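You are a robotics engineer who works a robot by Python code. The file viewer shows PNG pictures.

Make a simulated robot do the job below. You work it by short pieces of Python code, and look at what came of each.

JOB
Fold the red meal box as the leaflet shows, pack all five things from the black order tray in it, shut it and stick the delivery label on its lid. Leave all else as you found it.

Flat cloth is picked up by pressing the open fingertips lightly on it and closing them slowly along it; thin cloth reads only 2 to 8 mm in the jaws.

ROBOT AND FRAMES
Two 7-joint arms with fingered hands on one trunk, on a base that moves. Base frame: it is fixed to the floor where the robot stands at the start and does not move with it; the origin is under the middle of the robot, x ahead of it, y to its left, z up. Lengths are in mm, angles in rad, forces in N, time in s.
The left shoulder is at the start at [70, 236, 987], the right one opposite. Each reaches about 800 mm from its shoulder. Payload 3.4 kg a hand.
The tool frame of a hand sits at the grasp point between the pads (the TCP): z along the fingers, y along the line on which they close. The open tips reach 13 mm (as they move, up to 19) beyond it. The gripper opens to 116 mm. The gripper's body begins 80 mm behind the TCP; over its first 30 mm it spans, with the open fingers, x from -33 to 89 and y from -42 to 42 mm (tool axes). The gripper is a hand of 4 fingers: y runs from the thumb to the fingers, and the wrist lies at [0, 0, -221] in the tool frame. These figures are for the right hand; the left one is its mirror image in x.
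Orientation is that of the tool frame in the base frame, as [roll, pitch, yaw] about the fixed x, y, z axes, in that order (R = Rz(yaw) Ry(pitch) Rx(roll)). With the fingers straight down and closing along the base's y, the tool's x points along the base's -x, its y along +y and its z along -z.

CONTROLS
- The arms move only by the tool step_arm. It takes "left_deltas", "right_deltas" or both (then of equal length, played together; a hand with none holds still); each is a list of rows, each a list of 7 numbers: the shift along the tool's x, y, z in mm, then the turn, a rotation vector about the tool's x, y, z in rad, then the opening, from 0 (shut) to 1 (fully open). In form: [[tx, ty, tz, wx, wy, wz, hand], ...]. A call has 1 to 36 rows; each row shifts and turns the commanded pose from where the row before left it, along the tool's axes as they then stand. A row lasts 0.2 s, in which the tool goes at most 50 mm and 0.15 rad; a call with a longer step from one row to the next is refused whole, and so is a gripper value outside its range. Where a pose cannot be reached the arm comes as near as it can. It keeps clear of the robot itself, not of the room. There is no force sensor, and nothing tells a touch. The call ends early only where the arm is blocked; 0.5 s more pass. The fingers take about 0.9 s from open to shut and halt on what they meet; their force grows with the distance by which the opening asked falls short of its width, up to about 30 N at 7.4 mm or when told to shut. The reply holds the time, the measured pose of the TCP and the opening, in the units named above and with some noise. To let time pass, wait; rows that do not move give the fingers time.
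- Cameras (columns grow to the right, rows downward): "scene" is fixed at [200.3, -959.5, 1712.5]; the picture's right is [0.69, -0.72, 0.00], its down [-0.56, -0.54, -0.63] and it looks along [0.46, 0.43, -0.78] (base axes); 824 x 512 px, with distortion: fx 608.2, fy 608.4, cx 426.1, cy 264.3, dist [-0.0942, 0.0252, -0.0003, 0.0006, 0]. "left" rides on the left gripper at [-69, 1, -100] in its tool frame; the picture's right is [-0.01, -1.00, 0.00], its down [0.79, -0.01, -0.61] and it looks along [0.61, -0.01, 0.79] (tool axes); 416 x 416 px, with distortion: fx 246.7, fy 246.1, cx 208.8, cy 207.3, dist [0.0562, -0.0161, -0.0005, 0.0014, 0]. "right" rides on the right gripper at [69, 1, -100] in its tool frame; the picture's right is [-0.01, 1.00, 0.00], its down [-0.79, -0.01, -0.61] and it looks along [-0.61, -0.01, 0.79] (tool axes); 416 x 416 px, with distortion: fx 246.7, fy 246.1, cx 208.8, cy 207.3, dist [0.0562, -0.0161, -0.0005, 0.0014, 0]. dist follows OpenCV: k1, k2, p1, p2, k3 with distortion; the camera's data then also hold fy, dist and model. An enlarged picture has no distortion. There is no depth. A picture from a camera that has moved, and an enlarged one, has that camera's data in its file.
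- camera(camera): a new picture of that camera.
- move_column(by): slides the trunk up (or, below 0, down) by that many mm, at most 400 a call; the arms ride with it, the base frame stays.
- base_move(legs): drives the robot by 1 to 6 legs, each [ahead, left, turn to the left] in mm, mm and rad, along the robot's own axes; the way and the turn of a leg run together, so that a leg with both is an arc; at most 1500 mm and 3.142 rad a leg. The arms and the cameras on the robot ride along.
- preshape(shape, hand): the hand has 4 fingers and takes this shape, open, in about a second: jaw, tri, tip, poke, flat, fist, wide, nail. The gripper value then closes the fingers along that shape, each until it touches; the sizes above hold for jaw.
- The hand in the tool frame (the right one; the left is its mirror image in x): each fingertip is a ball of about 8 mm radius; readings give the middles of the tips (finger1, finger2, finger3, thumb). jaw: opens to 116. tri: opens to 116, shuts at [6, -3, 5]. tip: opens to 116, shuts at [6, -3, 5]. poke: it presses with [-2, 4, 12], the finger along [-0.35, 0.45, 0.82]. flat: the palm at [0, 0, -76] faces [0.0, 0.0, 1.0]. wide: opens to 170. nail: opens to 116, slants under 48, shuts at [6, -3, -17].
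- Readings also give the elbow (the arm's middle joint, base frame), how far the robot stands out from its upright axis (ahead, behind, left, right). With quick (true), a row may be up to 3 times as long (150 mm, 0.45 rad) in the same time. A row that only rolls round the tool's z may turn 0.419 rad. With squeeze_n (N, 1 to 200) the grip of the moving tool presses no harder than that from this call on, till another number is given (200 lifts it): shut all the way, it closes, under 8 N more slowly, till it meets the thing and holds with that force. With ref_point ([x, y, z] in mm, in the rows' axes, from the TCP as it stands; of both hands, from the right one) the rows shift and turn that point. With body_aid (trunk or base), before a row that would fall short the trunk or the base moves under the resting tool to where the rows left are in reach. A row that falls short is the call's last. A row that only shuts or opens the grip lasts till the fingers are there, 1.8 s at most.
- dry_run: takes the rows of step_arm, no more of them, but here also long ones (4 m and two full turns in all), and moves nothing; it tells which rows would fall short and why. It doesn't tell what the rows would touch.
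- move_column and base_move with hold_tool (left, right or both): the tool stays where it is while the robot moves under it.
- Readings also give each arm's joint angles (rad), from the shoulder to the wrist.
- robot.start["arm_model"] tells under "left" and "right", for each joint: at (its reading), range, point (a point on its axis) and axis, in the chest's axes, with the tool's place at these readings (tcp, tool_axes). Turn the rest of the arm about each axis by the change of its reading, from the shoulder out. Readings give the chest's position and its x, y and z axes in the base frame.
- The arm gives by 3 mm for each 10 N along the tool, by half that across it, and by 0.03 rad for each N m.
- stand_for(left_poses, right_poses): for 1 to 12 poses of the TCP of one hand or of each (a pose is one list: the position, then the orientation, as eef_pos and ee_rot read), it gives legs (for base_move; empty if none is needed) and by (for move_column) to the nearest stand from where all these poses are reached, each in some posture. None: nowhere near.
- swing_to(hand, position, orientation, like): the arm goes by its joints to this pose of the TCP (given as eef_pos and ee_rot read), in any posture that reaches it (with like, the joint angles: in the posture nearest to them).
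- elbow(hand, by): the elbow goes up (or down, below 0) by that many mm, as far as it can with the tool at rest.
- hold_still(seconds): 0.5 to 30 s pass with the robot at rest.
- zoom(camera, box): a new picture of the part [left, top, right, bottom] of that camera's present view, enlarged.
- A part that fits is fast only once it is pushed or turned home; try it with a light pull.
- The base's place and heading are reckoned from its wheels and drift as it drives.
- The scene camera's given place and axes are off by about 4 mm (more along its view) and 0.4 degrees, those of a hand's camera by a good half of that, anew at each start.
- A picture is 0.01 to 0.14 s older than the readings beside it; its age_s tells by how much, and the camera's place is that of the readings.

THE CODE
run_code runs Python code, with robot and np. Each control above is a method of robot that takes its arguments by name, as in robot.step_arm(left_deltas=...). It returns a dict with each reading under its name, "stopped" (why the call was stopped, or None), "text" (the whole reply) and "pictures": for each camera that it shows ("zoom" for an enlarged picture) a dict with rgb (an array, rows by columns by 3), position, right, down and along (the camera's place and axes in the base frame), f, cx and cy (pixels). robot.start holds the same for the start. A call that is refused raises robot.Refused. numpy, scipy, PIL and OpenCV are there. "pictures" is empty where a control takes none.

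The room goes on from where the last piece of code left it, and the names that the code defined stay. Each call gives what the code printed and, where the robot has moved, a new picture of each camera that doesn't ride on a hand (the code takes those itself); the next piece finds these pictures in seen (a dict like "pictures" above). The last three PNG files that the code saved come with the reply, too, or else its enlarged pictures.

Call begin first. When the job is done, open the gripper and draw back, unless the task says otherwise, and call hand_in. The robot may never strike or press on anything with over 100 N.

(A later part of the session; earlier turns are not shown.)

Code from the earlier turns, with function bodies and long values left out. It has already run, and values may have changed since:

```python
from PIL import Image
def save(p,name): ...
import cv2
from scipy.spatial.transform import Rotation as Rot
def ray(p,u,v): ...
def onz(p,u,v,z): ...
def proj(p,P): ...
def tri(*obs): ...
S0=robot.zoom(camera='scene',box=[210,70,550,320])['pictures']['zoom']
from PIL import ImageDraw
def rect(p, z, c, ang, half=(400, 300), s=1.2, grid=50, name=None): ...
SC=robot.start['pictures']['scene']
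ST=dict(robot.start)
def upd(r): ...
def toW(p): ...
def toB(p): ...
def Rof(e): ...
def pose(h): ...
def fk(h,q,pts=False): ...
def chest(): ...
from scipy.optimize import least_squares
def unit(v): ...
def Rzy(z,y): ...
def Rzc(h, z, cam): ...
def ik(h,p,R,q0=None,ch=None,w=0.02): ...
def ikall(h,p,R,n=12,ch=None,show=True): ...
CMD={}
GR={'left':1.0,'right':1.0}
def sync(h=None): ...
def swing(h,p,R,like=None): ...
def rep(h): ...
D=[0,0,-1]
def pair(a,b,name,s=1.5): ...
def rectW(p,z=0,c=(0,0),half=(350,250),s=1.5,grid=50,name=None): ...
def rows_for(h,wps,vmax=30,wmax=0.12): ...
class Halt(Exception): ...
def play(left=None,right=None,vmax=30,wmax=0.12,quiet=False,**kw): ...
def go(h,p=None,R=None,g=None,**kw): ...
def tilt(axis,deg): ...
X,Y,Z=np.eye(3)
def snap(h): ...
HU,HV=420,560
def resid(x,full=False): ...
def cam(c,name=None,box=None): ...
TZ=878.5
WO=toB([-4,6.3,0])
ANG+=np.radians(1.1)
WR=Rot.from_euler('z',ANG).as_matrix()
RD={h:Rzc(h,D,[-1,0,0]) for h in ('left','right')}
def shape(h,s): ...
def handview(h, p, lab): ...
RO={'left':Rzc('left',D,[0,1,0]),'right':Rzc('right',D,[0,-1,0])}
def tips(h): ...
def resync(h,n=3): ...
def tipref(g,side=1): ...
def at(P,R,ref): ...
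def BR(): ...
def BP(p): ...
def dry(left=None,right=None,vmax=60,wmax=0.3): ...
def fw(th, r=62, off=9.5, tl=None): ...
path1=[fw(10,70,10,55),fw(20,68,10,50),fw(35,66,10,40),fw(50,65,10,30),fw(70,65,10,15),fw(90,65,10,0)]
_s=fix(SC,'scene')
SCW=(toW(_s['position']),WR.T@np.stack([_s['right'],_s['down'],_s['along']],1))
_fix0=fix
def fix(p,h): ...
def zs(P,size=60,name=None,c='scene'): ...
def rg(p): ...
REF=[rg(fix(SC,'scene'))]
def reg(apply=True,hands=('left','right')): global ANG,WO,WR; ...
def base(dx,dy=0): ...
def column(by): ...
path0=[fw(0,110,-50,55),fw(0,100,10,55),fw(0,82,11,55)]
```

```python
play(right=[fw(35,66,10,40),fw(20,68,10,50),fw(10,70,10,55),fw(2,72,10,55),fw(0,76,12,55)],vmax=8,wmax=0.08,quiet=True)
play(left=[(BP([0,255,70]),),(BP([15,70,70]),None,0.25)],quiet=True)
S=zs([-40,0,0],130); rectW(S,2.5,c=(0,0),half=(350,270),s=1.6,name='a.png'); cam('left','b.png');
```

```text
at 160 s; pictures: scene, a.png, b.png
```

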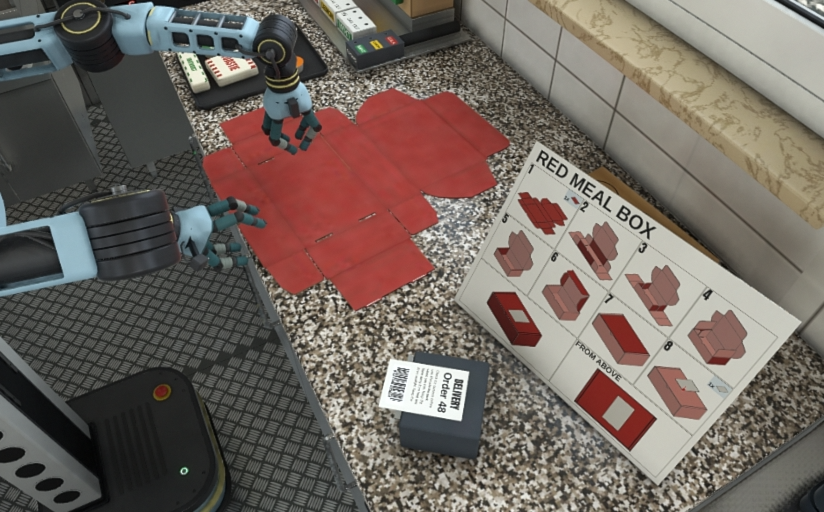

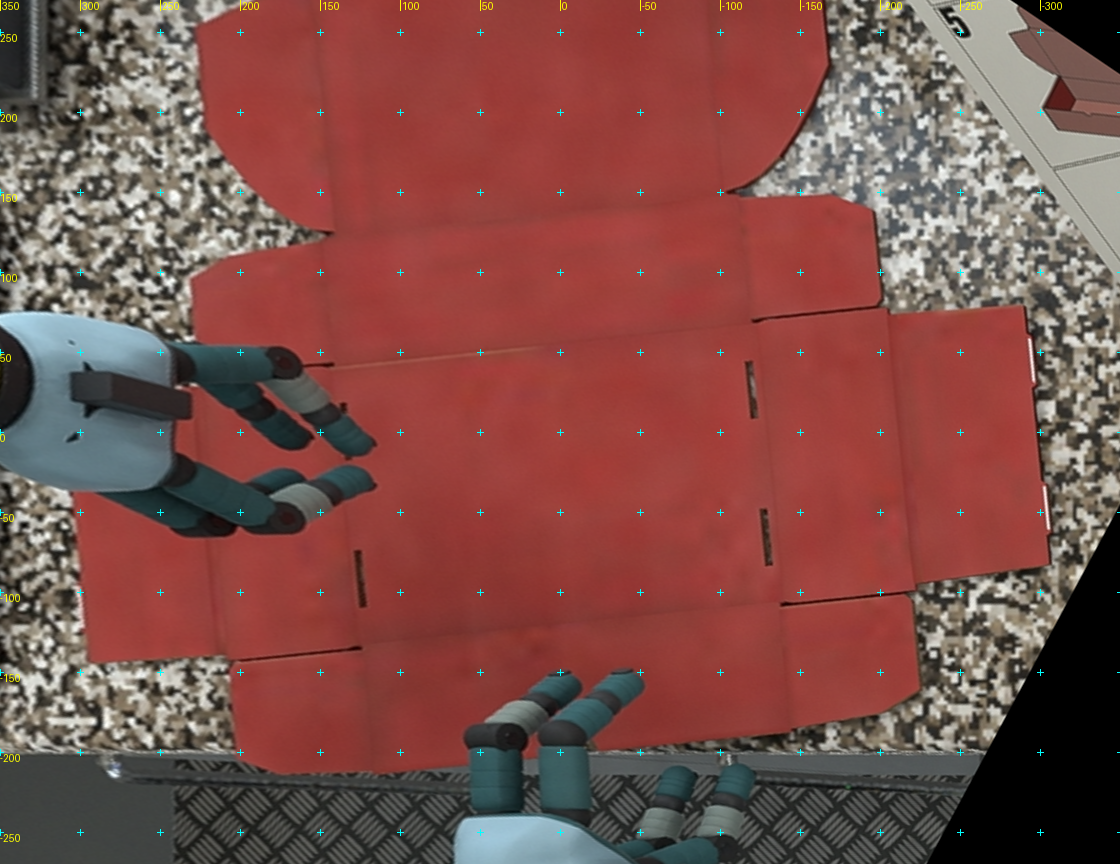

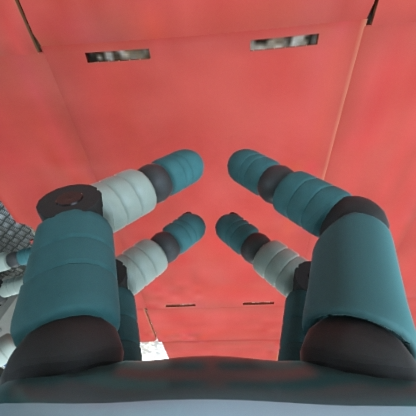

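```python
BOX=dict(c=np.array([-33,4.5]),a=np.radians(6.3))
RF={h:Rzc(h,D,[1,0,0]) for h in ('left','right')}
play(right=[([-260,-200,120],tilt(Y,-30)@RO['right'])],quiet=True)
play(left=[(BP([0,20,70]),BR()@RD['left'],1.0)])
shape('left','wide'); print(ST['left_fingertips'])
play(left=[(BP([0,20,10]),)],quiet=True)
for z in (2,-2,-5,-7):
    go('left',BP([0,20,z]),quiet=True); print(z,pose('left')[0],tips('left')[:,2],ST['left_width'])
Ht=dict(c=np.array([-62,0.]),a=0.0); BOX=Ht
play(left=[(BP([0,20,-7]),RD['left'])],vmax=4,wmax=0.02)
S=zs([-40,0,0],130); rectW(S,2.5,c=(0,0),half=(350,270),s=1.6,name='a.png'); cam('left','b.png');
```

```text
left p [-39.   50.1  69.6] err [-3.8 25.7 -0.4] rot [ -0.1   0.2 -54.2] w 72.0 q [1.56, -0.23, -1.93, 0.18, -1.22, 1.5, 1.14]
[[-19.2, 92.1, -11.9], [19.0, 93.3, -11.5], [18.9, -92.1, -11.8], [-18.0, -93.3, -12.2]]
2 [-42.7  51.9  28.3] [43.  41.9 40.3 41. ] 169.1
-2 [-41.6  54.   27. ] [41.7 40.6 39.  39.7] 169.1
-5 [-42.8  53.6  24.7] [39.4 38.3 36.7 37.4] 169.1
-7 [-43.4  52.8  21. ] [35.9 35.1 32.8 33.2] 169.1
left p [-61.8  72.4  21.8] err [ 0.2 52.4 28.8] rot [ -0.5  -0.1 -54. ] w 169.1 q [1.67, 0.06, -2.15, 0.78, -1.07, 1.24, 1.25]
at 173 s; pictures: scene, a.png, b.png
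```

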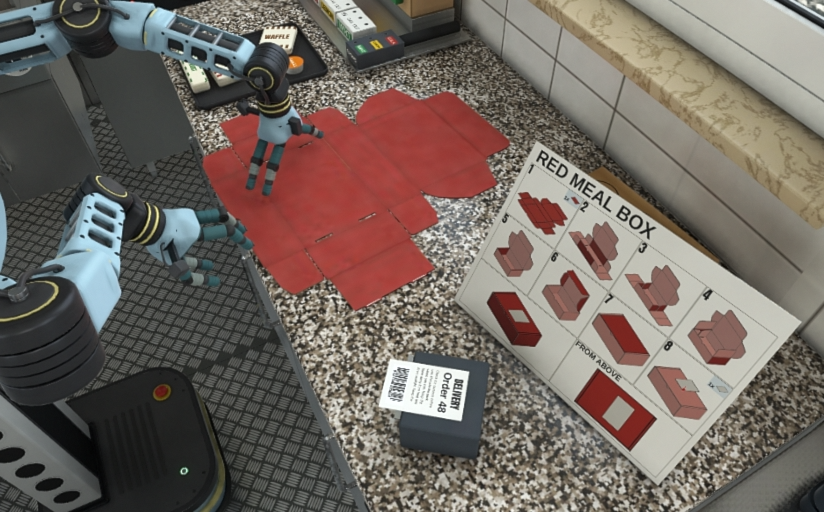

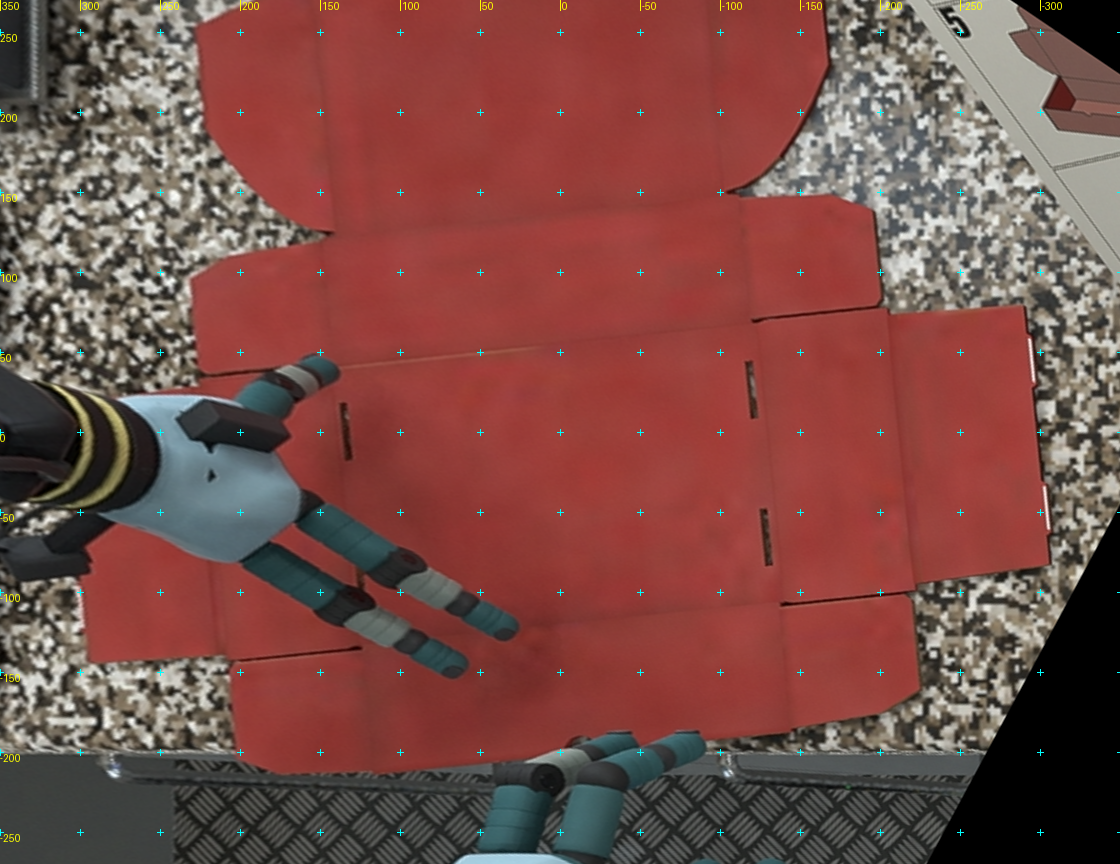

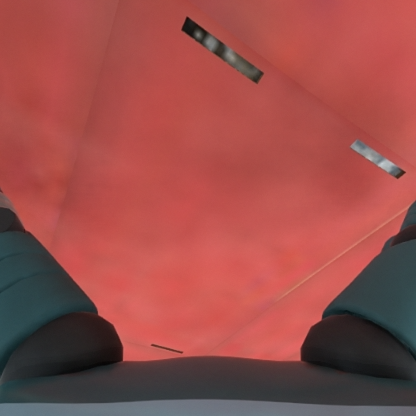

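```python
def play(left=None,right=None,vmax=30,wmax=0.12,quiet=False,check=True,tol=12,**kw):
    rs={}
    if left is not None: rs['left']=rows_for('left',left,vmax,wmax)
    if right is not None: rs['right']=rows_for('right',right,vmax,wmax)
    n=max(len(v) for v in rs.values())
    for h,v in rs.items():
        while len(v)<n: v.append(([0]*6+[v[-1][0][6]],)+v[-1][1:])
    for i in range(0,n,36):
        a={h+'_deltas':[[float(x) for x in r[0]] for r in v[i:i+36]] for h,v in rs.items()}
        if check:
            t=robot.dry_run(**a)['text']
            if 'short' in t: raise Halt('dry (chunk %d): '%i+t[:600])
        r=upd(robot.step_arm(**a,**kw))
        for h,v in rs.items():
            e=v[min(i+35,n-1)]; CMD[h]=(e[1],e[2]); GR[h]=float(np.clip(e[3],0,1))
        extra=[l for l in r['text'].split('\n') if not any(l.startswith(k) for k in ('time_s','left_','right_','trunk travel','robot x','stands out','chest '))]
        if extra: print('MSG:',extra)
        bad=[h for h in rs if np.linalg.norm(pose(h)[0]-CMD[h][0])>tol or Rot.from_matrix(pose(h)[1]@CMD[h][1].T).magnitude()>0.09]
        if r.get('stopped') or bad:
            for h in rs: rep(h)
            raise Halt(str(r['stopped'])+' off: '+str(bad))
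    if not quiet:
        for h in rs: rep(h)
    return r
resync('left',2)
play(left=[(CMD['left'][0]+[-40,40,70],)])
base(45,-60)
play(left=[([-70,200,130],RO['left'])],right=[([-110,-270,130],RO['right'])],quiet=True)
reg()
```

```text
MSG: ["left joints allow a turn about the tool's z of: [4.363, -1.745]"]
left p [-101.9  112.1   94. ] err [-0.1 -0.9  2.1] rot [-0.2 -0.4  0.1] w 169.1 q [1.91, 0.32, -2.16, 1.25, -1.09, 1.24, 1.4]
chest [-616.9  -56.5  322.1] [94.1, -82.5, -0.312]
MSG: ["left joints allow a turn about the tool's z of: [3.491, -2.443]", "right joints allow a turn about the tool's z of: [2.269, -3.665]"]
reg n 107 V range -328.0 248.0 shift [-2.3  1.9  0.5] res 0.33
at 180 s; pictures: scene
```

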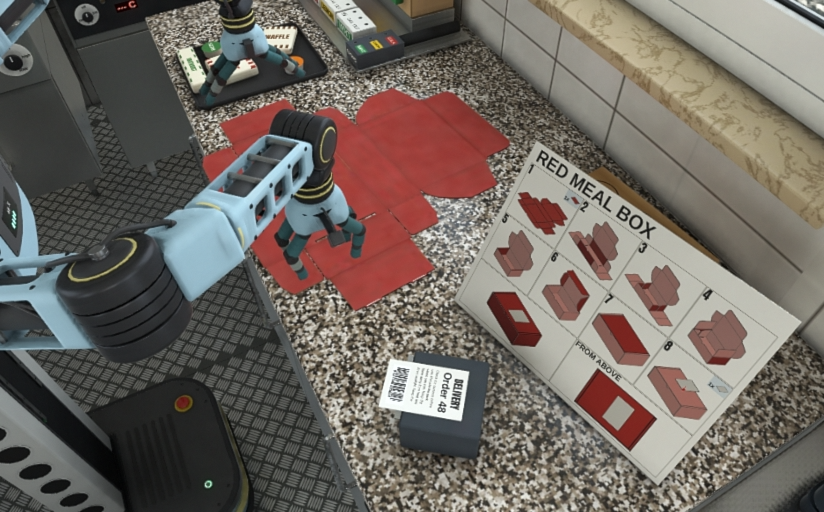

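```python
BOX=dict(c=np.array([-33,4.5]),a=np.radians(6.3))
play(right=[([-230,-230,130],tilt(Y,-30)@RO['right'])],quiet=True)
play(left=[(BP([0,20,70]),BR()@RD['left'],1.0)])
play(left=[(BP([0,20,10]),)],quiet=True)
for z in (2,-2,-5,-7):
    go('left',BP([0,20,z]),quiet=True); print(z,pose('left')[0],tips('left')[:,2],ST['left_width'])
BOX=dict(c=np.array([-62,0.]),a=0.0)
play(left=[(BP([0,20,-7]),RD['left'])],vmax=4,wmax=0.02)
S=zs([-40,0,0],130); rectW(S,2.5,c=(0,0),half=(350,270),s=1.6,name='a.png');
```

```text
Traceback (most recent call last):
  File "code38", line 3, in <module>
    play(right=[([-230,-230,130],tilt(Y,-30)@RO['right'])],quiet=True)
    ~~~~^^^^^^^^^^^^^^^^^^^^^^^^^^^^^^^^^^^^^^^^^^^^^^^^^^^^^^^^^^^^^^
  File "code37", line 13, in play
    if 'short' in t: raise Halt('dry (chunk %d): '%i+t[:600])
                     ^^^^^^^^^^^^^^^^^^^^^^^^^^^^^^^^^^^^^^^^
Halt: dry (chunk 0): right hand would fall short: row 5 (row 5: joint 4 at its end (1 is at the shoulder); short by 11.0 mm and 0.035 rad; the last pose is in reach with the trunk moved by -100.0 mm; with body_aid the robot looks for a place from which the rows are in reach)
right fingertips at the last pose, as now bent (base frame): [[377.0, -370.0, 983.0], [388.0, -334.0, 983.0], [459.0, -356.0, 1026.0], [448.0, -391.0, 1026.0]]
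at 180 s; pictures: scene
```

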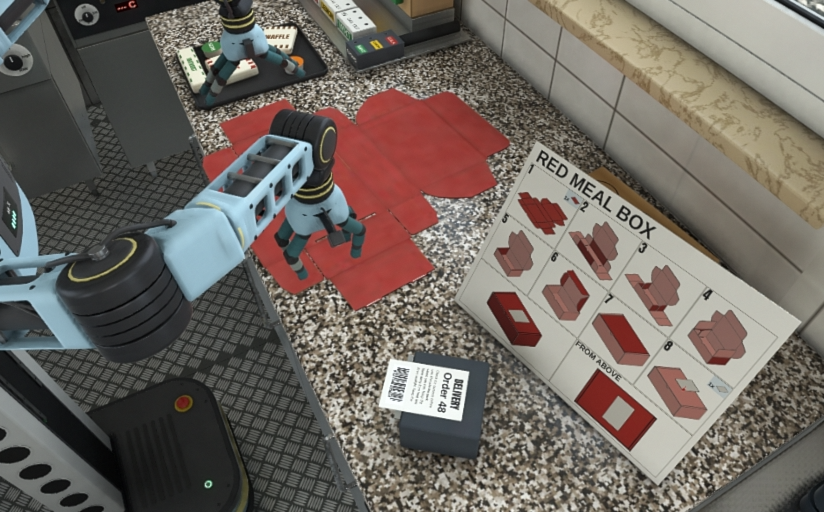

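```python
import re
_pl=play
src_filter=('left joints allow','right joints allow')
import builtins
def print(*a,**k):
    if a and a[0]=='MSG:':
        m=[l for l in a[1] if not l.startswith(src_filter)]
        if not m: return
        a=('MSG:',m)
    builtins.print(*a,**k)
play(right=[([-170,-300,130],)],quiet=True)
play(left=[(BP([0,20,70]),BR()@RD['left'],1.0)])
play(left=[(BP([0,20,10]),)],quiet=True)
for z in (2,-2,-5,-7):
    go('left',BP([0,20,z]),quiet=True); print(z,pose('left')[0],tips('left')[:,2],ST['left_width'])
BOX=dict(c=np.array([-62,0.]),a=0.0)
play(left=[(BP([0,20,-7]),RD['left'])],vmax=4,wmax=0.02)
S=zs([-40,0,0],130); rectW(S,2.5,c=(0,0),half=(350,270),s=1.6,name='a.png');
```

```text
left p [-33.   23.3  70.7] err [ 2.2 -1.   0.7] rot [-0.  -0.2  0.1] w 169.1 q [1.83, 0.16, -2.2, 1.02, -1.02, 1.24, 2.38]
2 [-32.5  24.1   0.9] [15.2 14.3 13.3 13.8] 169.1
-2 [-32.9  23.5  -0.5] [13.8 12.9 13.  12.4] 169.1
-5 [-33.6  23.9  -2.1] [12.2 11.3 11.4 10.8] 169.6
-7 [-32.2  23.   -3.8] [10.5  9.8  9.1 10.2] 170.0
left p [-58.   19.   -2.4] err [ 4.  -1.   4.6] rot [-0.1 -0.1  0.3] w 170.1 q [1.73, 0.17, -2.24, 1.13, -1.1, 1.08, 2.37]
at 191 s; pictures: scene, a.png
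```

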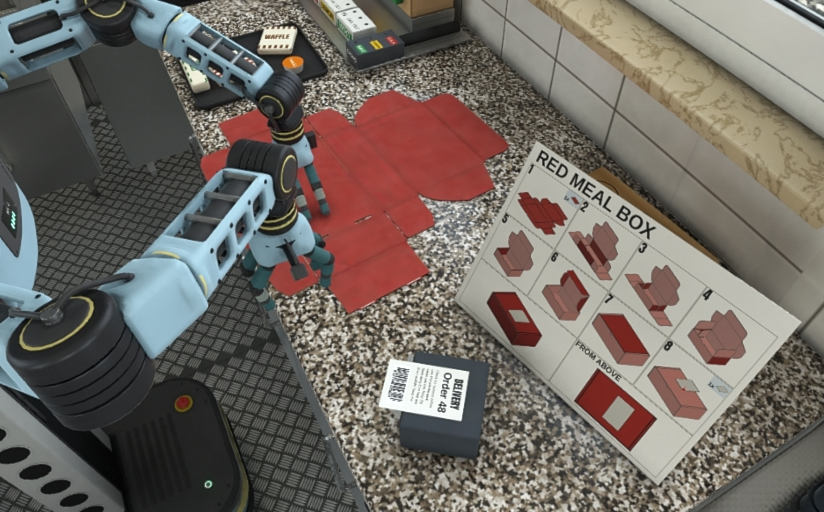

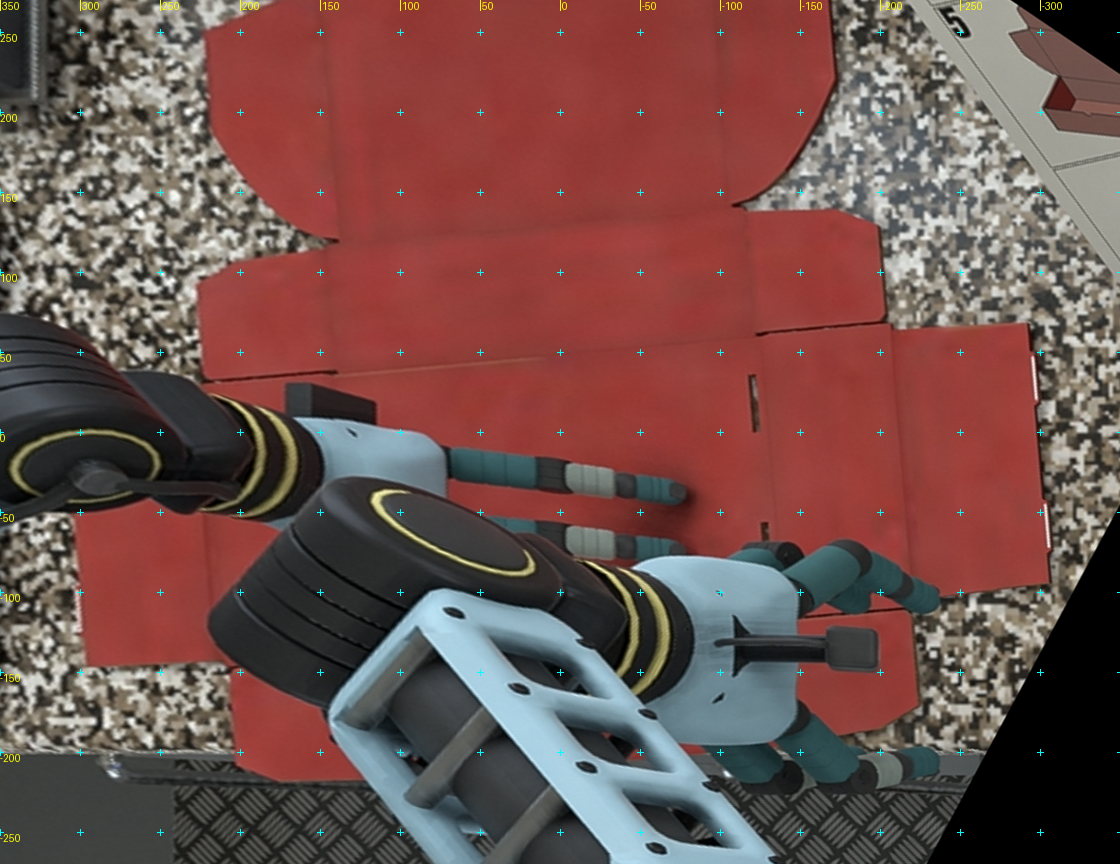

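```python
play(left=[(CMD['left'][0]+[0,0,70],)],quiet=True)
shape('left','jaw')
Sx=fix(SC,'scene')
def W0(p,u,v,z=0): return toW(onz(p,u,v,TZ+z))
print('leaflet BL',W0(Sx,457,299),'BR',W0(Sx,659,484))
for z in (100,150,200,250): print(z,'TL',W0(Sx,539,143,z),'TR',W0(Sx,800,322,z))
print('tray',[W0(Sx,u,v,12) for u,v in ((197,108),(327,72),(298,23),(177,52))])
print('machine',W0(Sx,356,73),W0(Sx,470,38),'wall',W0(Sx,470,30),W0(Sx,600,165))
print('label holder',[W0(Sx,u,v,0) for u,v in ((400,446),(474,458))])
play(left=[([-60,200,90],RO['left'],0.0)],right=[([-100,-280,110],None,0.0)])
a=cam('right','a.png'); cam('scene','b.png',[380,100,820,380]);
```

```text
leaflet BL [  81.6 -364.2    0. ] BR [ 171.3 -778.3    0. ]
100 TL [ 360.9 -185.5  100. ] TR [ 478.6 -709.6  100. ]
150 TL [ 319.5 -231.   150. ] TR [ 429.3 -720.1  150. ]
200 TL [ 278.2 -276.6  200. ] TR [ 380.1 -730.6  200. ]
250 TL [ 236.8 -322.1  250. ] TR [ 330.9 -741.   250. ]
tray [array([-173.8,  362.2,   12. ]), array([138.9, 348.1,  12. ]), array([158.2, 597.2,  12. ]), array([-159.8,  619.5,   12. ])]
machine [204.7 327.7   0. ] [530.1 333.6   0. ] wall [550.7 367.6   0. ] [ 516.5 -211.2    0. ]
label holder [array([-123.2, -551. ,    0. ]), array([ -38.1, -617.6,    0. ])]
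left p [-56.  198.   90.4] err [ 4.  -2.   0.4] rot [-0.1 -0.   0.3] w 0.0 q [1.89, 0.71, -2.09, 1.36, -1.26, 1.32, 0.57]
right p [ -97.8 -282.7  111.3] err [ 2.2 -2.7  1.3] rot [-0.2 -0.1  0. ] w 0.0 q [1.95, 0.73, -2.05, 1.57, -1.29, 1.35, 0.73]
at 198 s; pictures: scene, a.png, b.png
```

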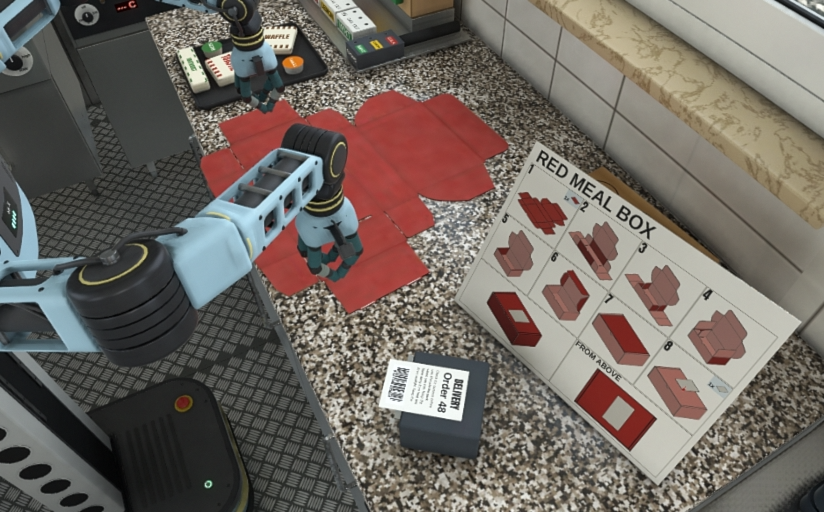

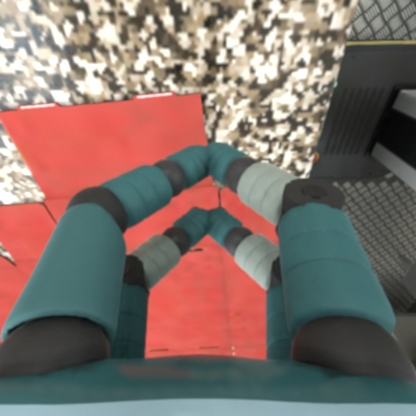

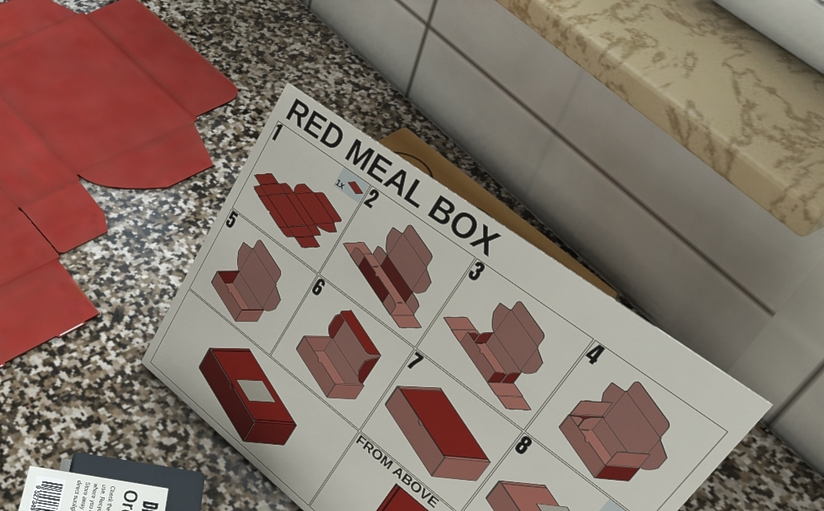

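```python
resync('left',2);resync('right',2)
Rr=tilt(Y,-25)@RO['right']; Rl=tilt(Y,-20)@RO['left']; c0=np.array([0,0,4.])
play(left=[(at([45,265,60],Rl,c0),Rl),(at([45,265,20],Rl,c0),)],right=[(at([90,-255,60],Rr,c0),Rr),(at([90,-255,20],Rr,c0),)])
play(left=[(at([45,265,9],Rl,c0),)],right=[(at([90,-255,9],Rr,c0),)],vmax=4); print(tips('left'),tips('right'))
play(left=[(at([27,260,9],Rl,c0),None,None,12)],right=[(at([27,-260,9],Rr,c0),None,None,12)])
S=zs([-40,0,0],130); rectW(S,2.5,c=(0,0),half=(350,270),s=1.6,name='a.png');
```

```text
left p [ 42.4 265.9  21.8] err [-1.2  0.9 -2. ] rot [ 0.1  0.1 -0.3] w 0.0 q [1.66, 0.7, -2.08, 1.09, -1.43, 0.88, 0.4]
right p [  87.2 -253.1   22. ] err [-1.1  1.9 -1.6] rot [-0.1  0.1  0. ] w 0.0 q [1.57, 0.3, -2.02, 0.82, -1.49, 0.86, 0.57]
left p [ 41.4 265.4  15.7] err [-2.2  0.4  2.9] rot [ 0.3 -0.2 -0.3] w 0.0 q [1.64, 0.69, -2.08, 1.07, -1.44, 0.87, 0.4]
right p [  86.1 -252.1   16.2] err [-2.2  2.9  3.6] rot [-0.1 -0.1  0.2] w 0.0 q [1.55, 0.29, -2.02, 0.79, -1.49, 0.85, 0.56]
Traceback (most recent call last):
  File "code41", line 5, in <module>
    play(left=[(at([45,265,9],Rl,c0),)],right=[(at([90,-255,9],Rr,c0),)],vmax=4); print(tips('left'),tips('right'))
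                                                                                  ~~~~~^^^^^^^^^^^^^^^^^^^^^^^^^^^^
  File "code39", line 7, in print
    if a and a[0]=='MSG:':
             ^^^^^^^^^^^^
ValueError: The truth value of an array with more than one element is ambiguous. Use a.any() or a.all()
at 203 s; pictures: scene
```

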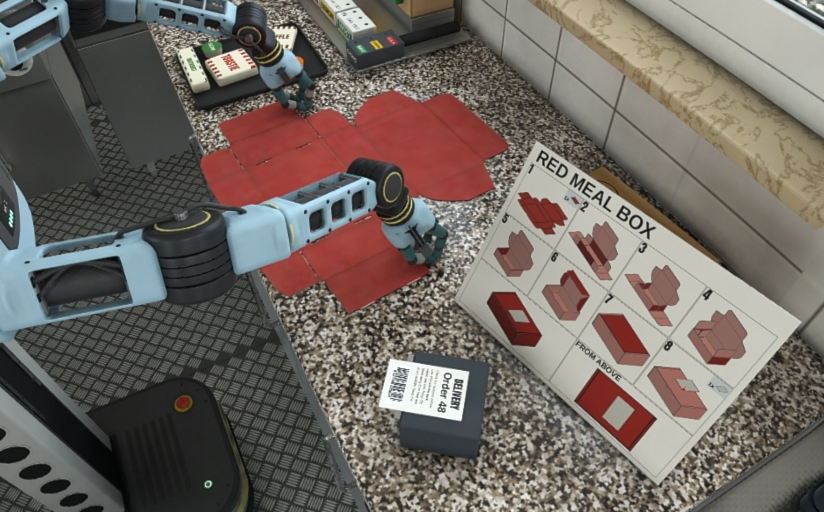

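```python
def print(*a,**k):
    if a and isinstance(a[0],str) and a[0]=='MSG:':
        m=[l for l in a[1] if not l.startswith(src_filter)]
        if not m: return
        a=('MSG:',m)
    builtins.print(*a,**k)
print(tips('left'),tips('right'))
play(left=[(at([27,262,11],Rl,c0),None,None,12)],right=[(at([27,-258,11],Rr,c0),None,None,12)])
S=zs([-40,0,0],130); rectW(S,2.5,c=(0,0),half=(350,270),s=1.6,name='a.png');
```

```text
[[ 38.1 284.6  11. ]
 [ 39.8 246.2  11.5]
 [ 48.8 246.9  14.5]
 [ 46.3 284.4  14.9]] [[  83.8 -271.5    9.2]
 [  82.2 -232.8   10.3]
 [  90.9 -233.6   13.8]
 [  90.4 -269.9   14.5]]
left p [ 23.5 261.   15.8] err [-2.1 -1.   1. ] rot [ 0.2 -0.1 -0.3] w 0.0 q [1.7, 0.76, -2.13, 1.22, -1.48, 0.85, 0.49]
right p [  25.2 -255.3   16.2] err [-0.1  2.7  1.6] rot [ 0.1 -0.2  0.2] w 0.0 q [1.73, 0.51, -2.17, 1.32, -1.67, 0.79, 0.92]
at 206 s; pictures: scene, a.png
```

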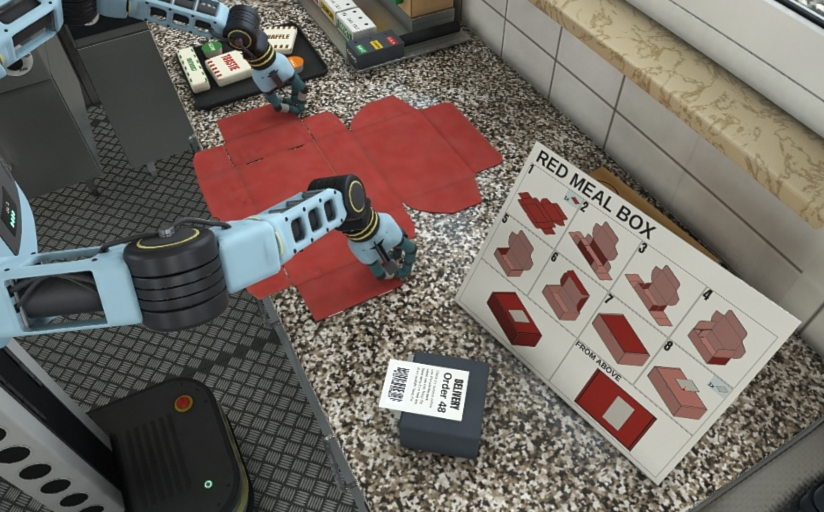

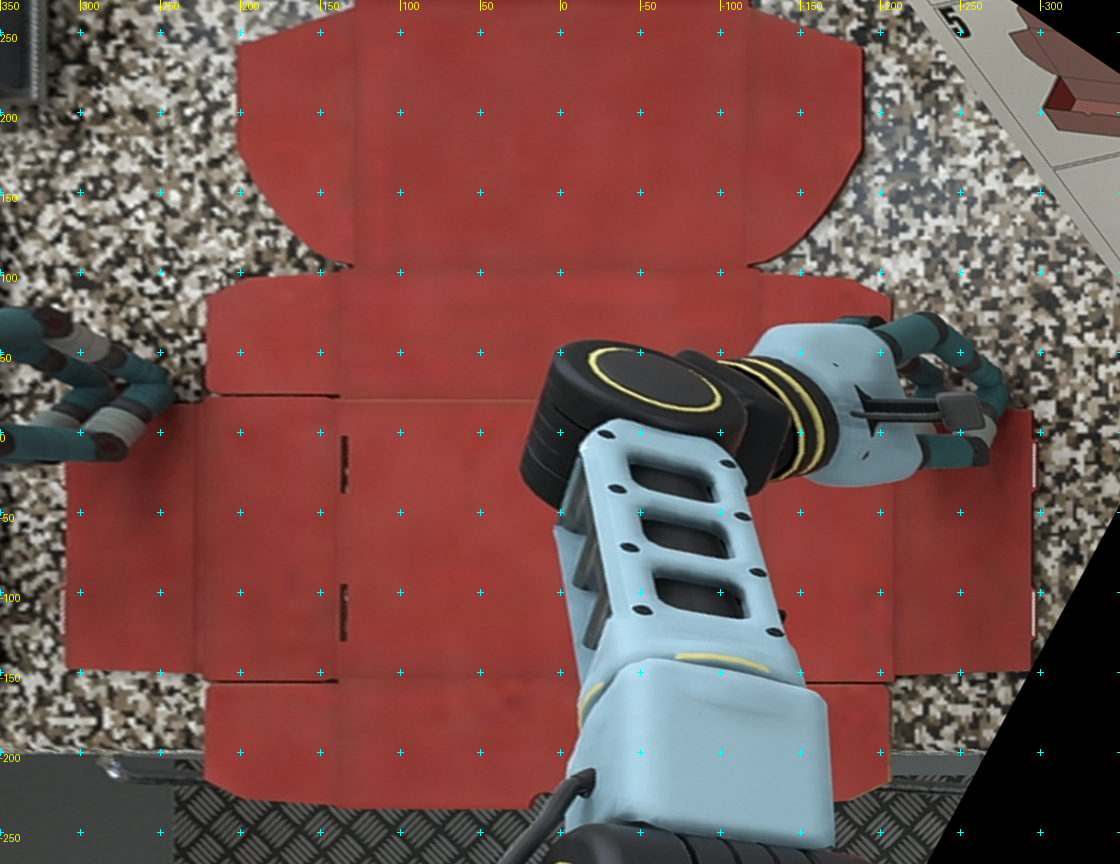

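```python
BOX=dict(c=np.array([-67,7.]),a=0.0)
play(left=[(CMD['left'][0]+[4,0,60],)],right=[(CMD['right'][0]+[4,0,60],)],quiet=True)
play(left=[(BP([10,45,70]),RD['left'],0.7),(BP([10,45,25]),)],right=[([-150,-150,120],tilt(Y,-20)@RO['right'],0.5)],quiet=True)
resync('left',2)
play(left=[(BP([10,45,22]),RD['left']),(BP([10,45,12]),)],vmax=4)
g=0.5; VF=-78
path0=[fw(0,102,-50,45),fw(0,100,10,45),fw(0,80,12,45)]
path1=[fw(3,68,10,45),fw(15,66,10,45),fw(35,64,10,40),fw(50,63,10,33),fw(70,62,10,25),fw(90,62,10,20)]
dry(right=path0+path1)
```

```text
left p [-57.9  52.3  16.6] err [-0.9  0.3  4.6] rot [-0. -0.  0.] w 82.1 q [1.74, 0.31, -2.14, 1.21, -1.22, 1.16, 2.37]
right 12 every row is in reach
right fingertips at the last pose, as now bent (base frame): [[519.0, -245.0, 942.0], [531.0, -209.0, 942.0], [596.0, -230.0, 967.0], [585.0, -265.0, 967.0]]
at 213 s; pictures: scene
```

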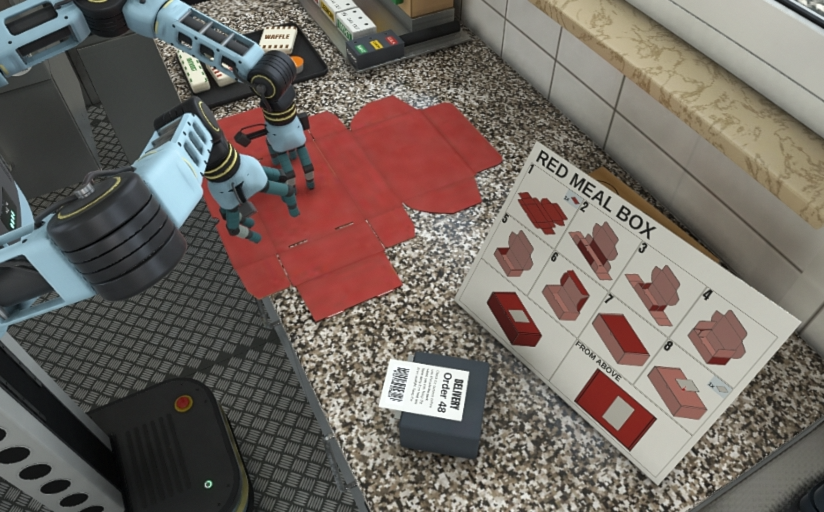

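```python
play(right=path0[:1],quiet=True); play(right=path0[1:],vmax=12,quiet=True)
play(right=path1[:4],vmax=7,wmax=0.08); print(tips('right')); rep('left')
zs([-110,-75,0],110,'a.png'); cam('right','b.png');
```

```text
right p [-174.9  -71.3   66.2] err [-1.1 -0.3 -1. ] rot [ 0.2 -0.   0.2] w 58.1 q [2.0, 0.18, -2.15, 2.07, -2.03, 1.12, 2.02]
[[-203.6  -90.    42.8]
 [-204.5  -52.1   41.7]
 [-141.5  -51.5   82.2]
 [-141.6  -88.4   82.4]]
left p [-57.   53.   17.1] err [0.  1.  5.1] rot [ 0.3 -0.2  0.3] w 76.4 q [1.74, 0.3, -2.14, 1.2, -1.22, 1.16, 2.37]
at 220 s; pictures: scene, a.png, b.png
```

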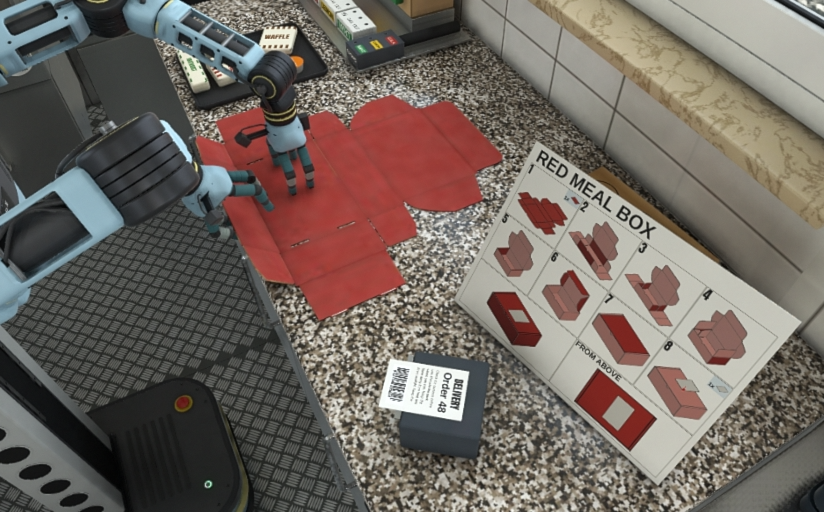

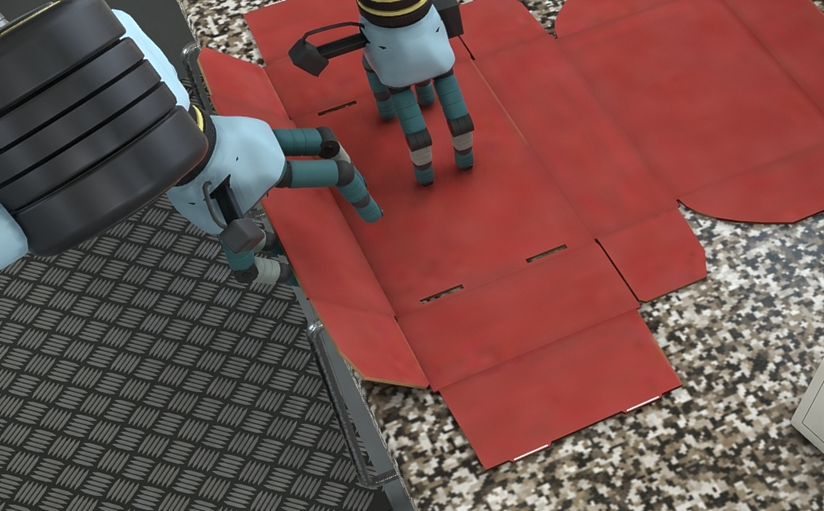

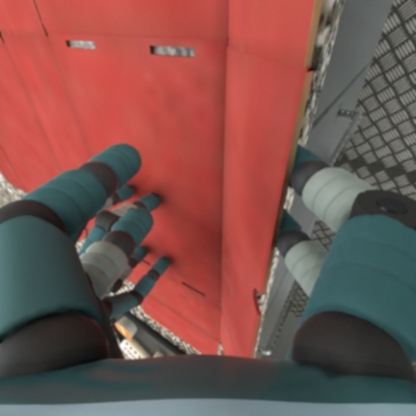

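```python
play(right=path1[4:],vmax=7,wmax=0.08)
a=zs([-130,-150,30],60,'a.png')
play(right=[fw(70,62,10,25),fw(50,63,10,33),fw(40,63,10,36)],vmax=7,wmax=0.08)
b=zs([-130,-150,30],60,'b.png')
rectW(fix(S0,'scene'),2.5,c=(120,-150),half=(170,300),s=2.4,grid=20,name='c.png');
```

```text
right p [-134.5  -69.1   79.6] err [-3.5  1.9 -0.8] rot [ 0.3 -0.2  0.1] w 57.6 q [1.96, 0.23, -2.08, 1.78, -1.64, 1.06, 1.55]
right p [-181.5  -67.6   59.8] err [0.2 3.4 0.2] rot [0.2 0.2 0. ] w 57.3 q [2.01, 0.13, -2.18, 2.1, -2.1, 1.14, 2.14]
at 225 s; pictures: scene, a.png, b.png, c.png
```

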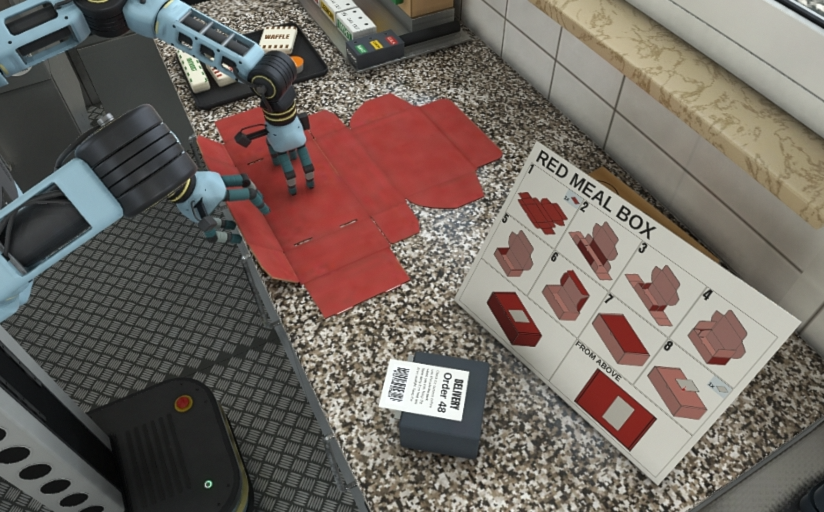

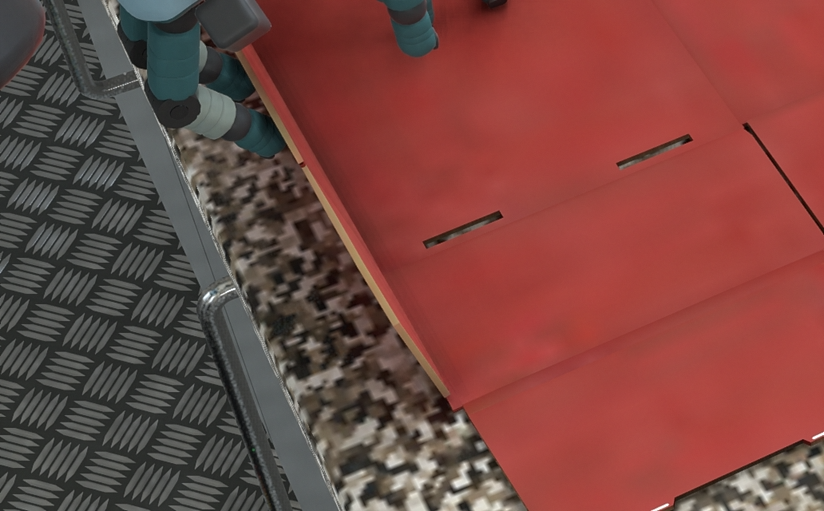

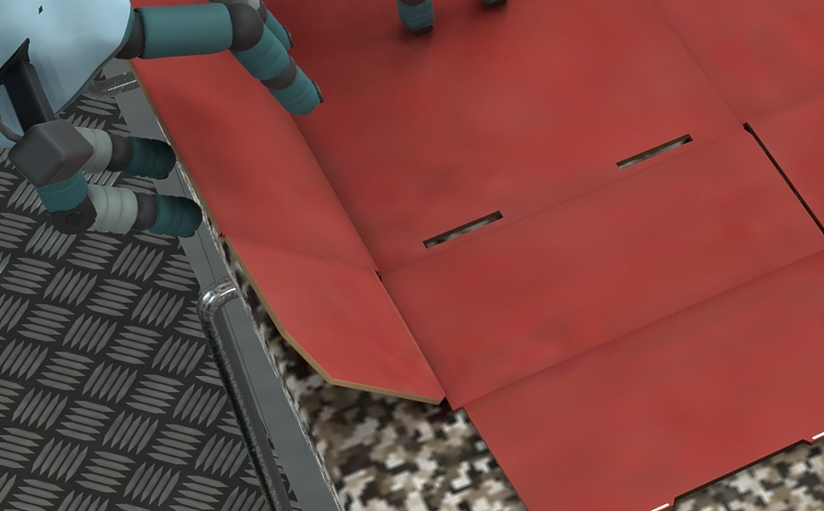

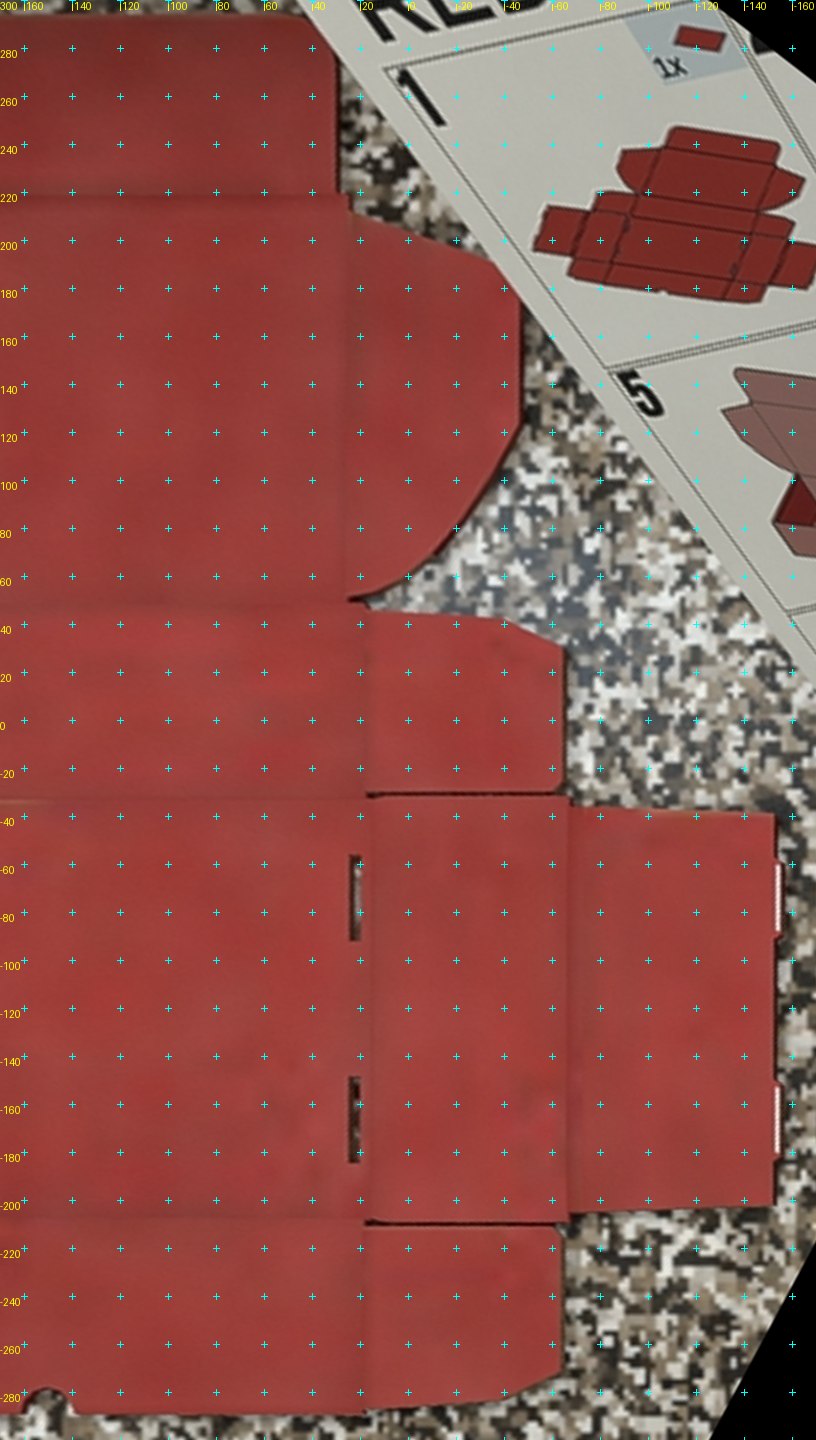

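```python
MS=dict(x=-65.,y=7.,yaw=0.,z=1.3,pitch=0.,roll=0.,F=55,B=0,Lid=0,T=0,DL=0,DR=0,EFL=0,EFR=0,EBL=0,EBR=0,SL=0,SR=0,IL=0,IR=0)
def frame_child(fr,origin,dirv,ang):
    # fr=(o,e1,e2,n); child frame: e1 = outward direction after fold, e2 = along hinge, n = inner normal
    o,e1,e2,n=fr; oc=o+origin[0]*e1+origin[1]*e2; d=dirv[0]*e1+dirv[1]*e2
    hv=e2 if dirv[0] else e1; t=np.radians(ang)
    return (oc,np.cos(t)*d+np.sin(t)*n,hv,-np.sin(t)*d+np.cos(t)*n)
EAR=[(0,3),(78,3),(82,7),(82,63.5),(57,76),(0,80)]
DUST=[(0,2),(27,11),(47,32),(72.5,74),(72.5,126),(61,142),(0,163)]
def frames(m):
    R=tilt(Z,m['yaw'])@tilt(Y,m['pitch'])@tilt(X,m['roll']); f={}
    f['base']=(np.array([m['x'],m['y'],m['z']]),R[:,0],R[:,1],R[:,2])
    f['F']=frame_child(f['base'],(-87.2,0),(-1,0),m['F']); f['B']=frame_child(f['base'],(87.2,0),(1,0),m['B'])
    f['Lid']=frame_child(f['B'],(81.7,0),(1,0),m['Lid']); f['T']=frame_child(f['Lid'],(169,0),(1,0),m['T'])
    for s,sg in(('L',1),('R',-1)):
        f['EF'+s]=frame_child(f['F'],(0,sg*132),(0,sg),m['EF'+s]); f['EB'+s]=frame_child(f['B'],(0,sg*132),(0,sg),m['EB'+s])
        f['D'+s]=frame_child(f['Lid'],(0,sg*124),(0,sg),m['D'+s])
        f['S'+s]=frame_child(f['base'],(0,sg*134.6),(0,sg),m['S'+s])
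        f['N'+s]=frame_child(f['S'+s],(82,0),(1,0),m['I'+s]/2); f['I'+s]=frame_child(f['N'+s],(6,0),(1,0),m['I'+s]/2)
    return f
POLY={'base':[(-87.2,-134.6),(87.2,-134.6),(87.2,134.6),(-87.2,134.6)],'F':[(0,-132),(81.5,-132),(81.5,132),(0,132)],'B':[(0,-132),(81.7,-132),(81.7,132),(0,132)],
 'Lid':[(0,-124),(169,-124),(169,124),(0,124)],'T':[(0,-120),(62,-120),(76,-106),(76,106),(62,120),(0,120)]}
for s in 'LR':
    POLY['EF'+s]=POLY['EB'+s]=EAR; POLY['D'+s]=DUST; POLY['S'+s]=[(0,-88.5),(82,-88.5),(82,88.5),(0,88.5)]; POLY['I'+s]=[(0,-84),(80,-81.5),(80,81.5),(0,84)]
def mp(m,name,a,b,off=0):
    o,e1,e2,n=frames(m)[name]; return o+a*e1+b*e2+off*n
def overlay(p,m=None,name=None,only=None,k=1,extra=None):
    m=m or MS; f=frames(m); im=Image.fromarray(p['rgb'].astype(np.uint8))
    if k!=1: im=im.resize((int(im.width*k),int(im.height*k)),Image.BICUBIC)
    d=ImageDraw.Draw(im)
    def line(P,Q,c):
        pts=P+np.linspace(0,1,12)[:,None]*(Q-P); B_=toB(pts); rel=B_-p['position']; dep=rel@p['along']
        ok=(dep>15)&(np.hypot(rel@p['right'],rel@p['down'])<1.5*dep)
        if ok.sum()>1: d.line([tuple((x+0.5)*k-0.5) for x in proj(p,B_[ok])],fill=c,width=1)
    for nm,pl in POLY.items():
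        if only and nm not in only: continue
        o,e1,e2,n=f[nm]; P=[o+a*e1+b*e2 for a,b in pl]
        for i in range(len(P)): line(P[i],P[(i+1)%len(P)],(0,255,255) if nm in('base','Lid') else (255,255,0) if nm[0] in 'FBS' else (0,255,0))
    o,e1,e2,n=f['base']
    for sg in(1,-1):
        for a,b in((28.5,63.5),(-28.5,-63.5)): line(o+a*e1+sg*127.6*e2+1.2*n,o+b*e1+sg*127.6*e2+1.2*n,(0,255,255))
    if name: im.save(name)
    return im
def fit(obs,keys,m=None):
    m=dict(m or MS)
    def f(x):
        mm=dict(m,**dict(zip(keys,x))); fr=frames(mm); out=[]
        for p,uv,nm,a,b,*off in obs:
            o,e1,e2,n=fr[nm]; out.append(proj(p,toB(o+a*e1+b*e2+(off[0] if off else 0)*n))[0]-uv)
        return np.concatenate(out)
    s=least_squares(f,[m[k] for k in keys]); m.update({k:round(float(v),1) for k,v in zip(keys,s.x)})
    print({k:m[k] for k in keys},'res',np.round(s.fun,1)); return m
def slot(p,side,which,uv0,uv1):
    sg=1 if side=='L' else -1; ends=(-63.5,-28.5) if which=='F' else (28.5,63.5)
    return [(p,uv0,'base',ends[0],sg*127.6,1.2),(p,uv1,'base',ends[1],sg*127.6,1.2)]
MS=fit(slot(b,'R','F',(425,245),(501,215))+slot(b,'R','B',(618,165),(691,138))+[(b,(331,382),'EFR',82,63.5),(b,(286,335),'EFR',57,76),(b,(222,234),'F',81.5,-132)],['x','y','yaw','F'])
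fit([(a,(301,164),'F',81.5,-132),(a,(399,324),'EFR',57,76)],['F'])
overlay(b,name='a.png');
```

```text
{'x': -60.6, 'y': 7.9, 'yaw': 1.7, 'F': 45.9} res [ 1.4 -0.1 -0.2 -0.4  0.7  1.5 -1.7 -0.2  1.2 -0.3 -2.1 -1.8  0.8  1.7]
{'F': 77.7} res [  3.3   0.6 -37.  -58.5]
at 225 s; pictures: a.png
```

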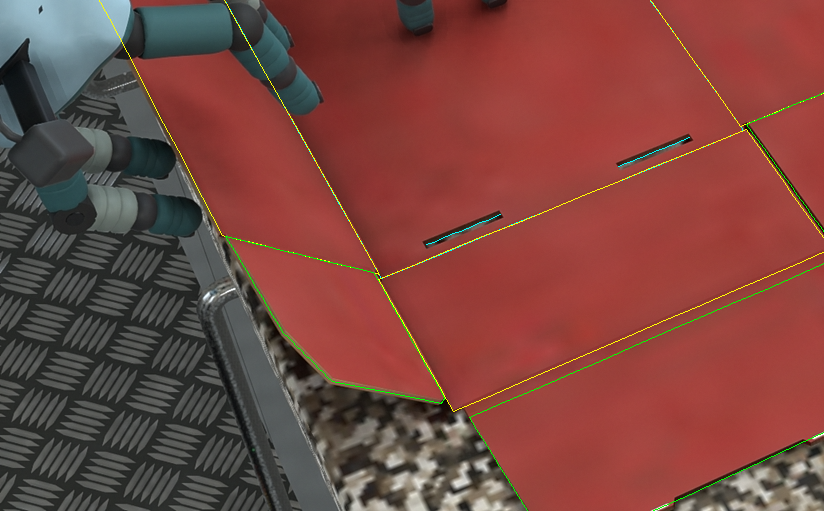

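```python
def setbox(m): 
    global BOX; BOX=dict(c=np.array([m['x'],m['y']]),a=np.radians(m['yaw']))
setbox(MS)
def fpinch(th,r,v,g,tl=None,m=None):
    m=dict(m or MS,F=th); R=tilt(Z,m['yaw'])@tilt(Y,-(90-th if tl is None else tl))@RO['right']
    return (at(mp(m,'F',r,v),R,np.array([0,0,5.])),R,g)
play(left=[(CMD['left'][0]+[0,0,40],),([-20,190,110],RO['left'],0.7)],quiet=True)
play(right=[fpinch(46,75,-78,0.5),fpinch(46,62,0,0.5)],vmax=15)
play(right=[fpinch(46,60,0,0.15)],quiet=True); play(right=[(None,None,0.0)],squeeze_n=20)
print(tips('right'))
zs([-190,0,40],60,'a.png'); cam('right','b.png');
```

```text
right p [-195.     6.5   49.9] err [-0.7  2.5  0.4] rot [0.1 0.1 0.2] w 57.6 q [1.9, -0.15, -2.14, 1.94, -2.19, 1.29, 2.27]
right p [-193.5    5.5   47. ] err [-0.6  1.6 -1.1] rot [-0.   0.1  0.2] w 6.0 q [1.9, -0.15, -2.14, 1.94, -2.2, 1.29, 2.27]
[[-198.1  -13.7   39.5]
 [-199.1   24.3   38.7]
 [-190.5   24.9   49. ]
 [-189.5  -11.9   48.4]]
at 234 s; pictures: scene, a.png, b.png
```

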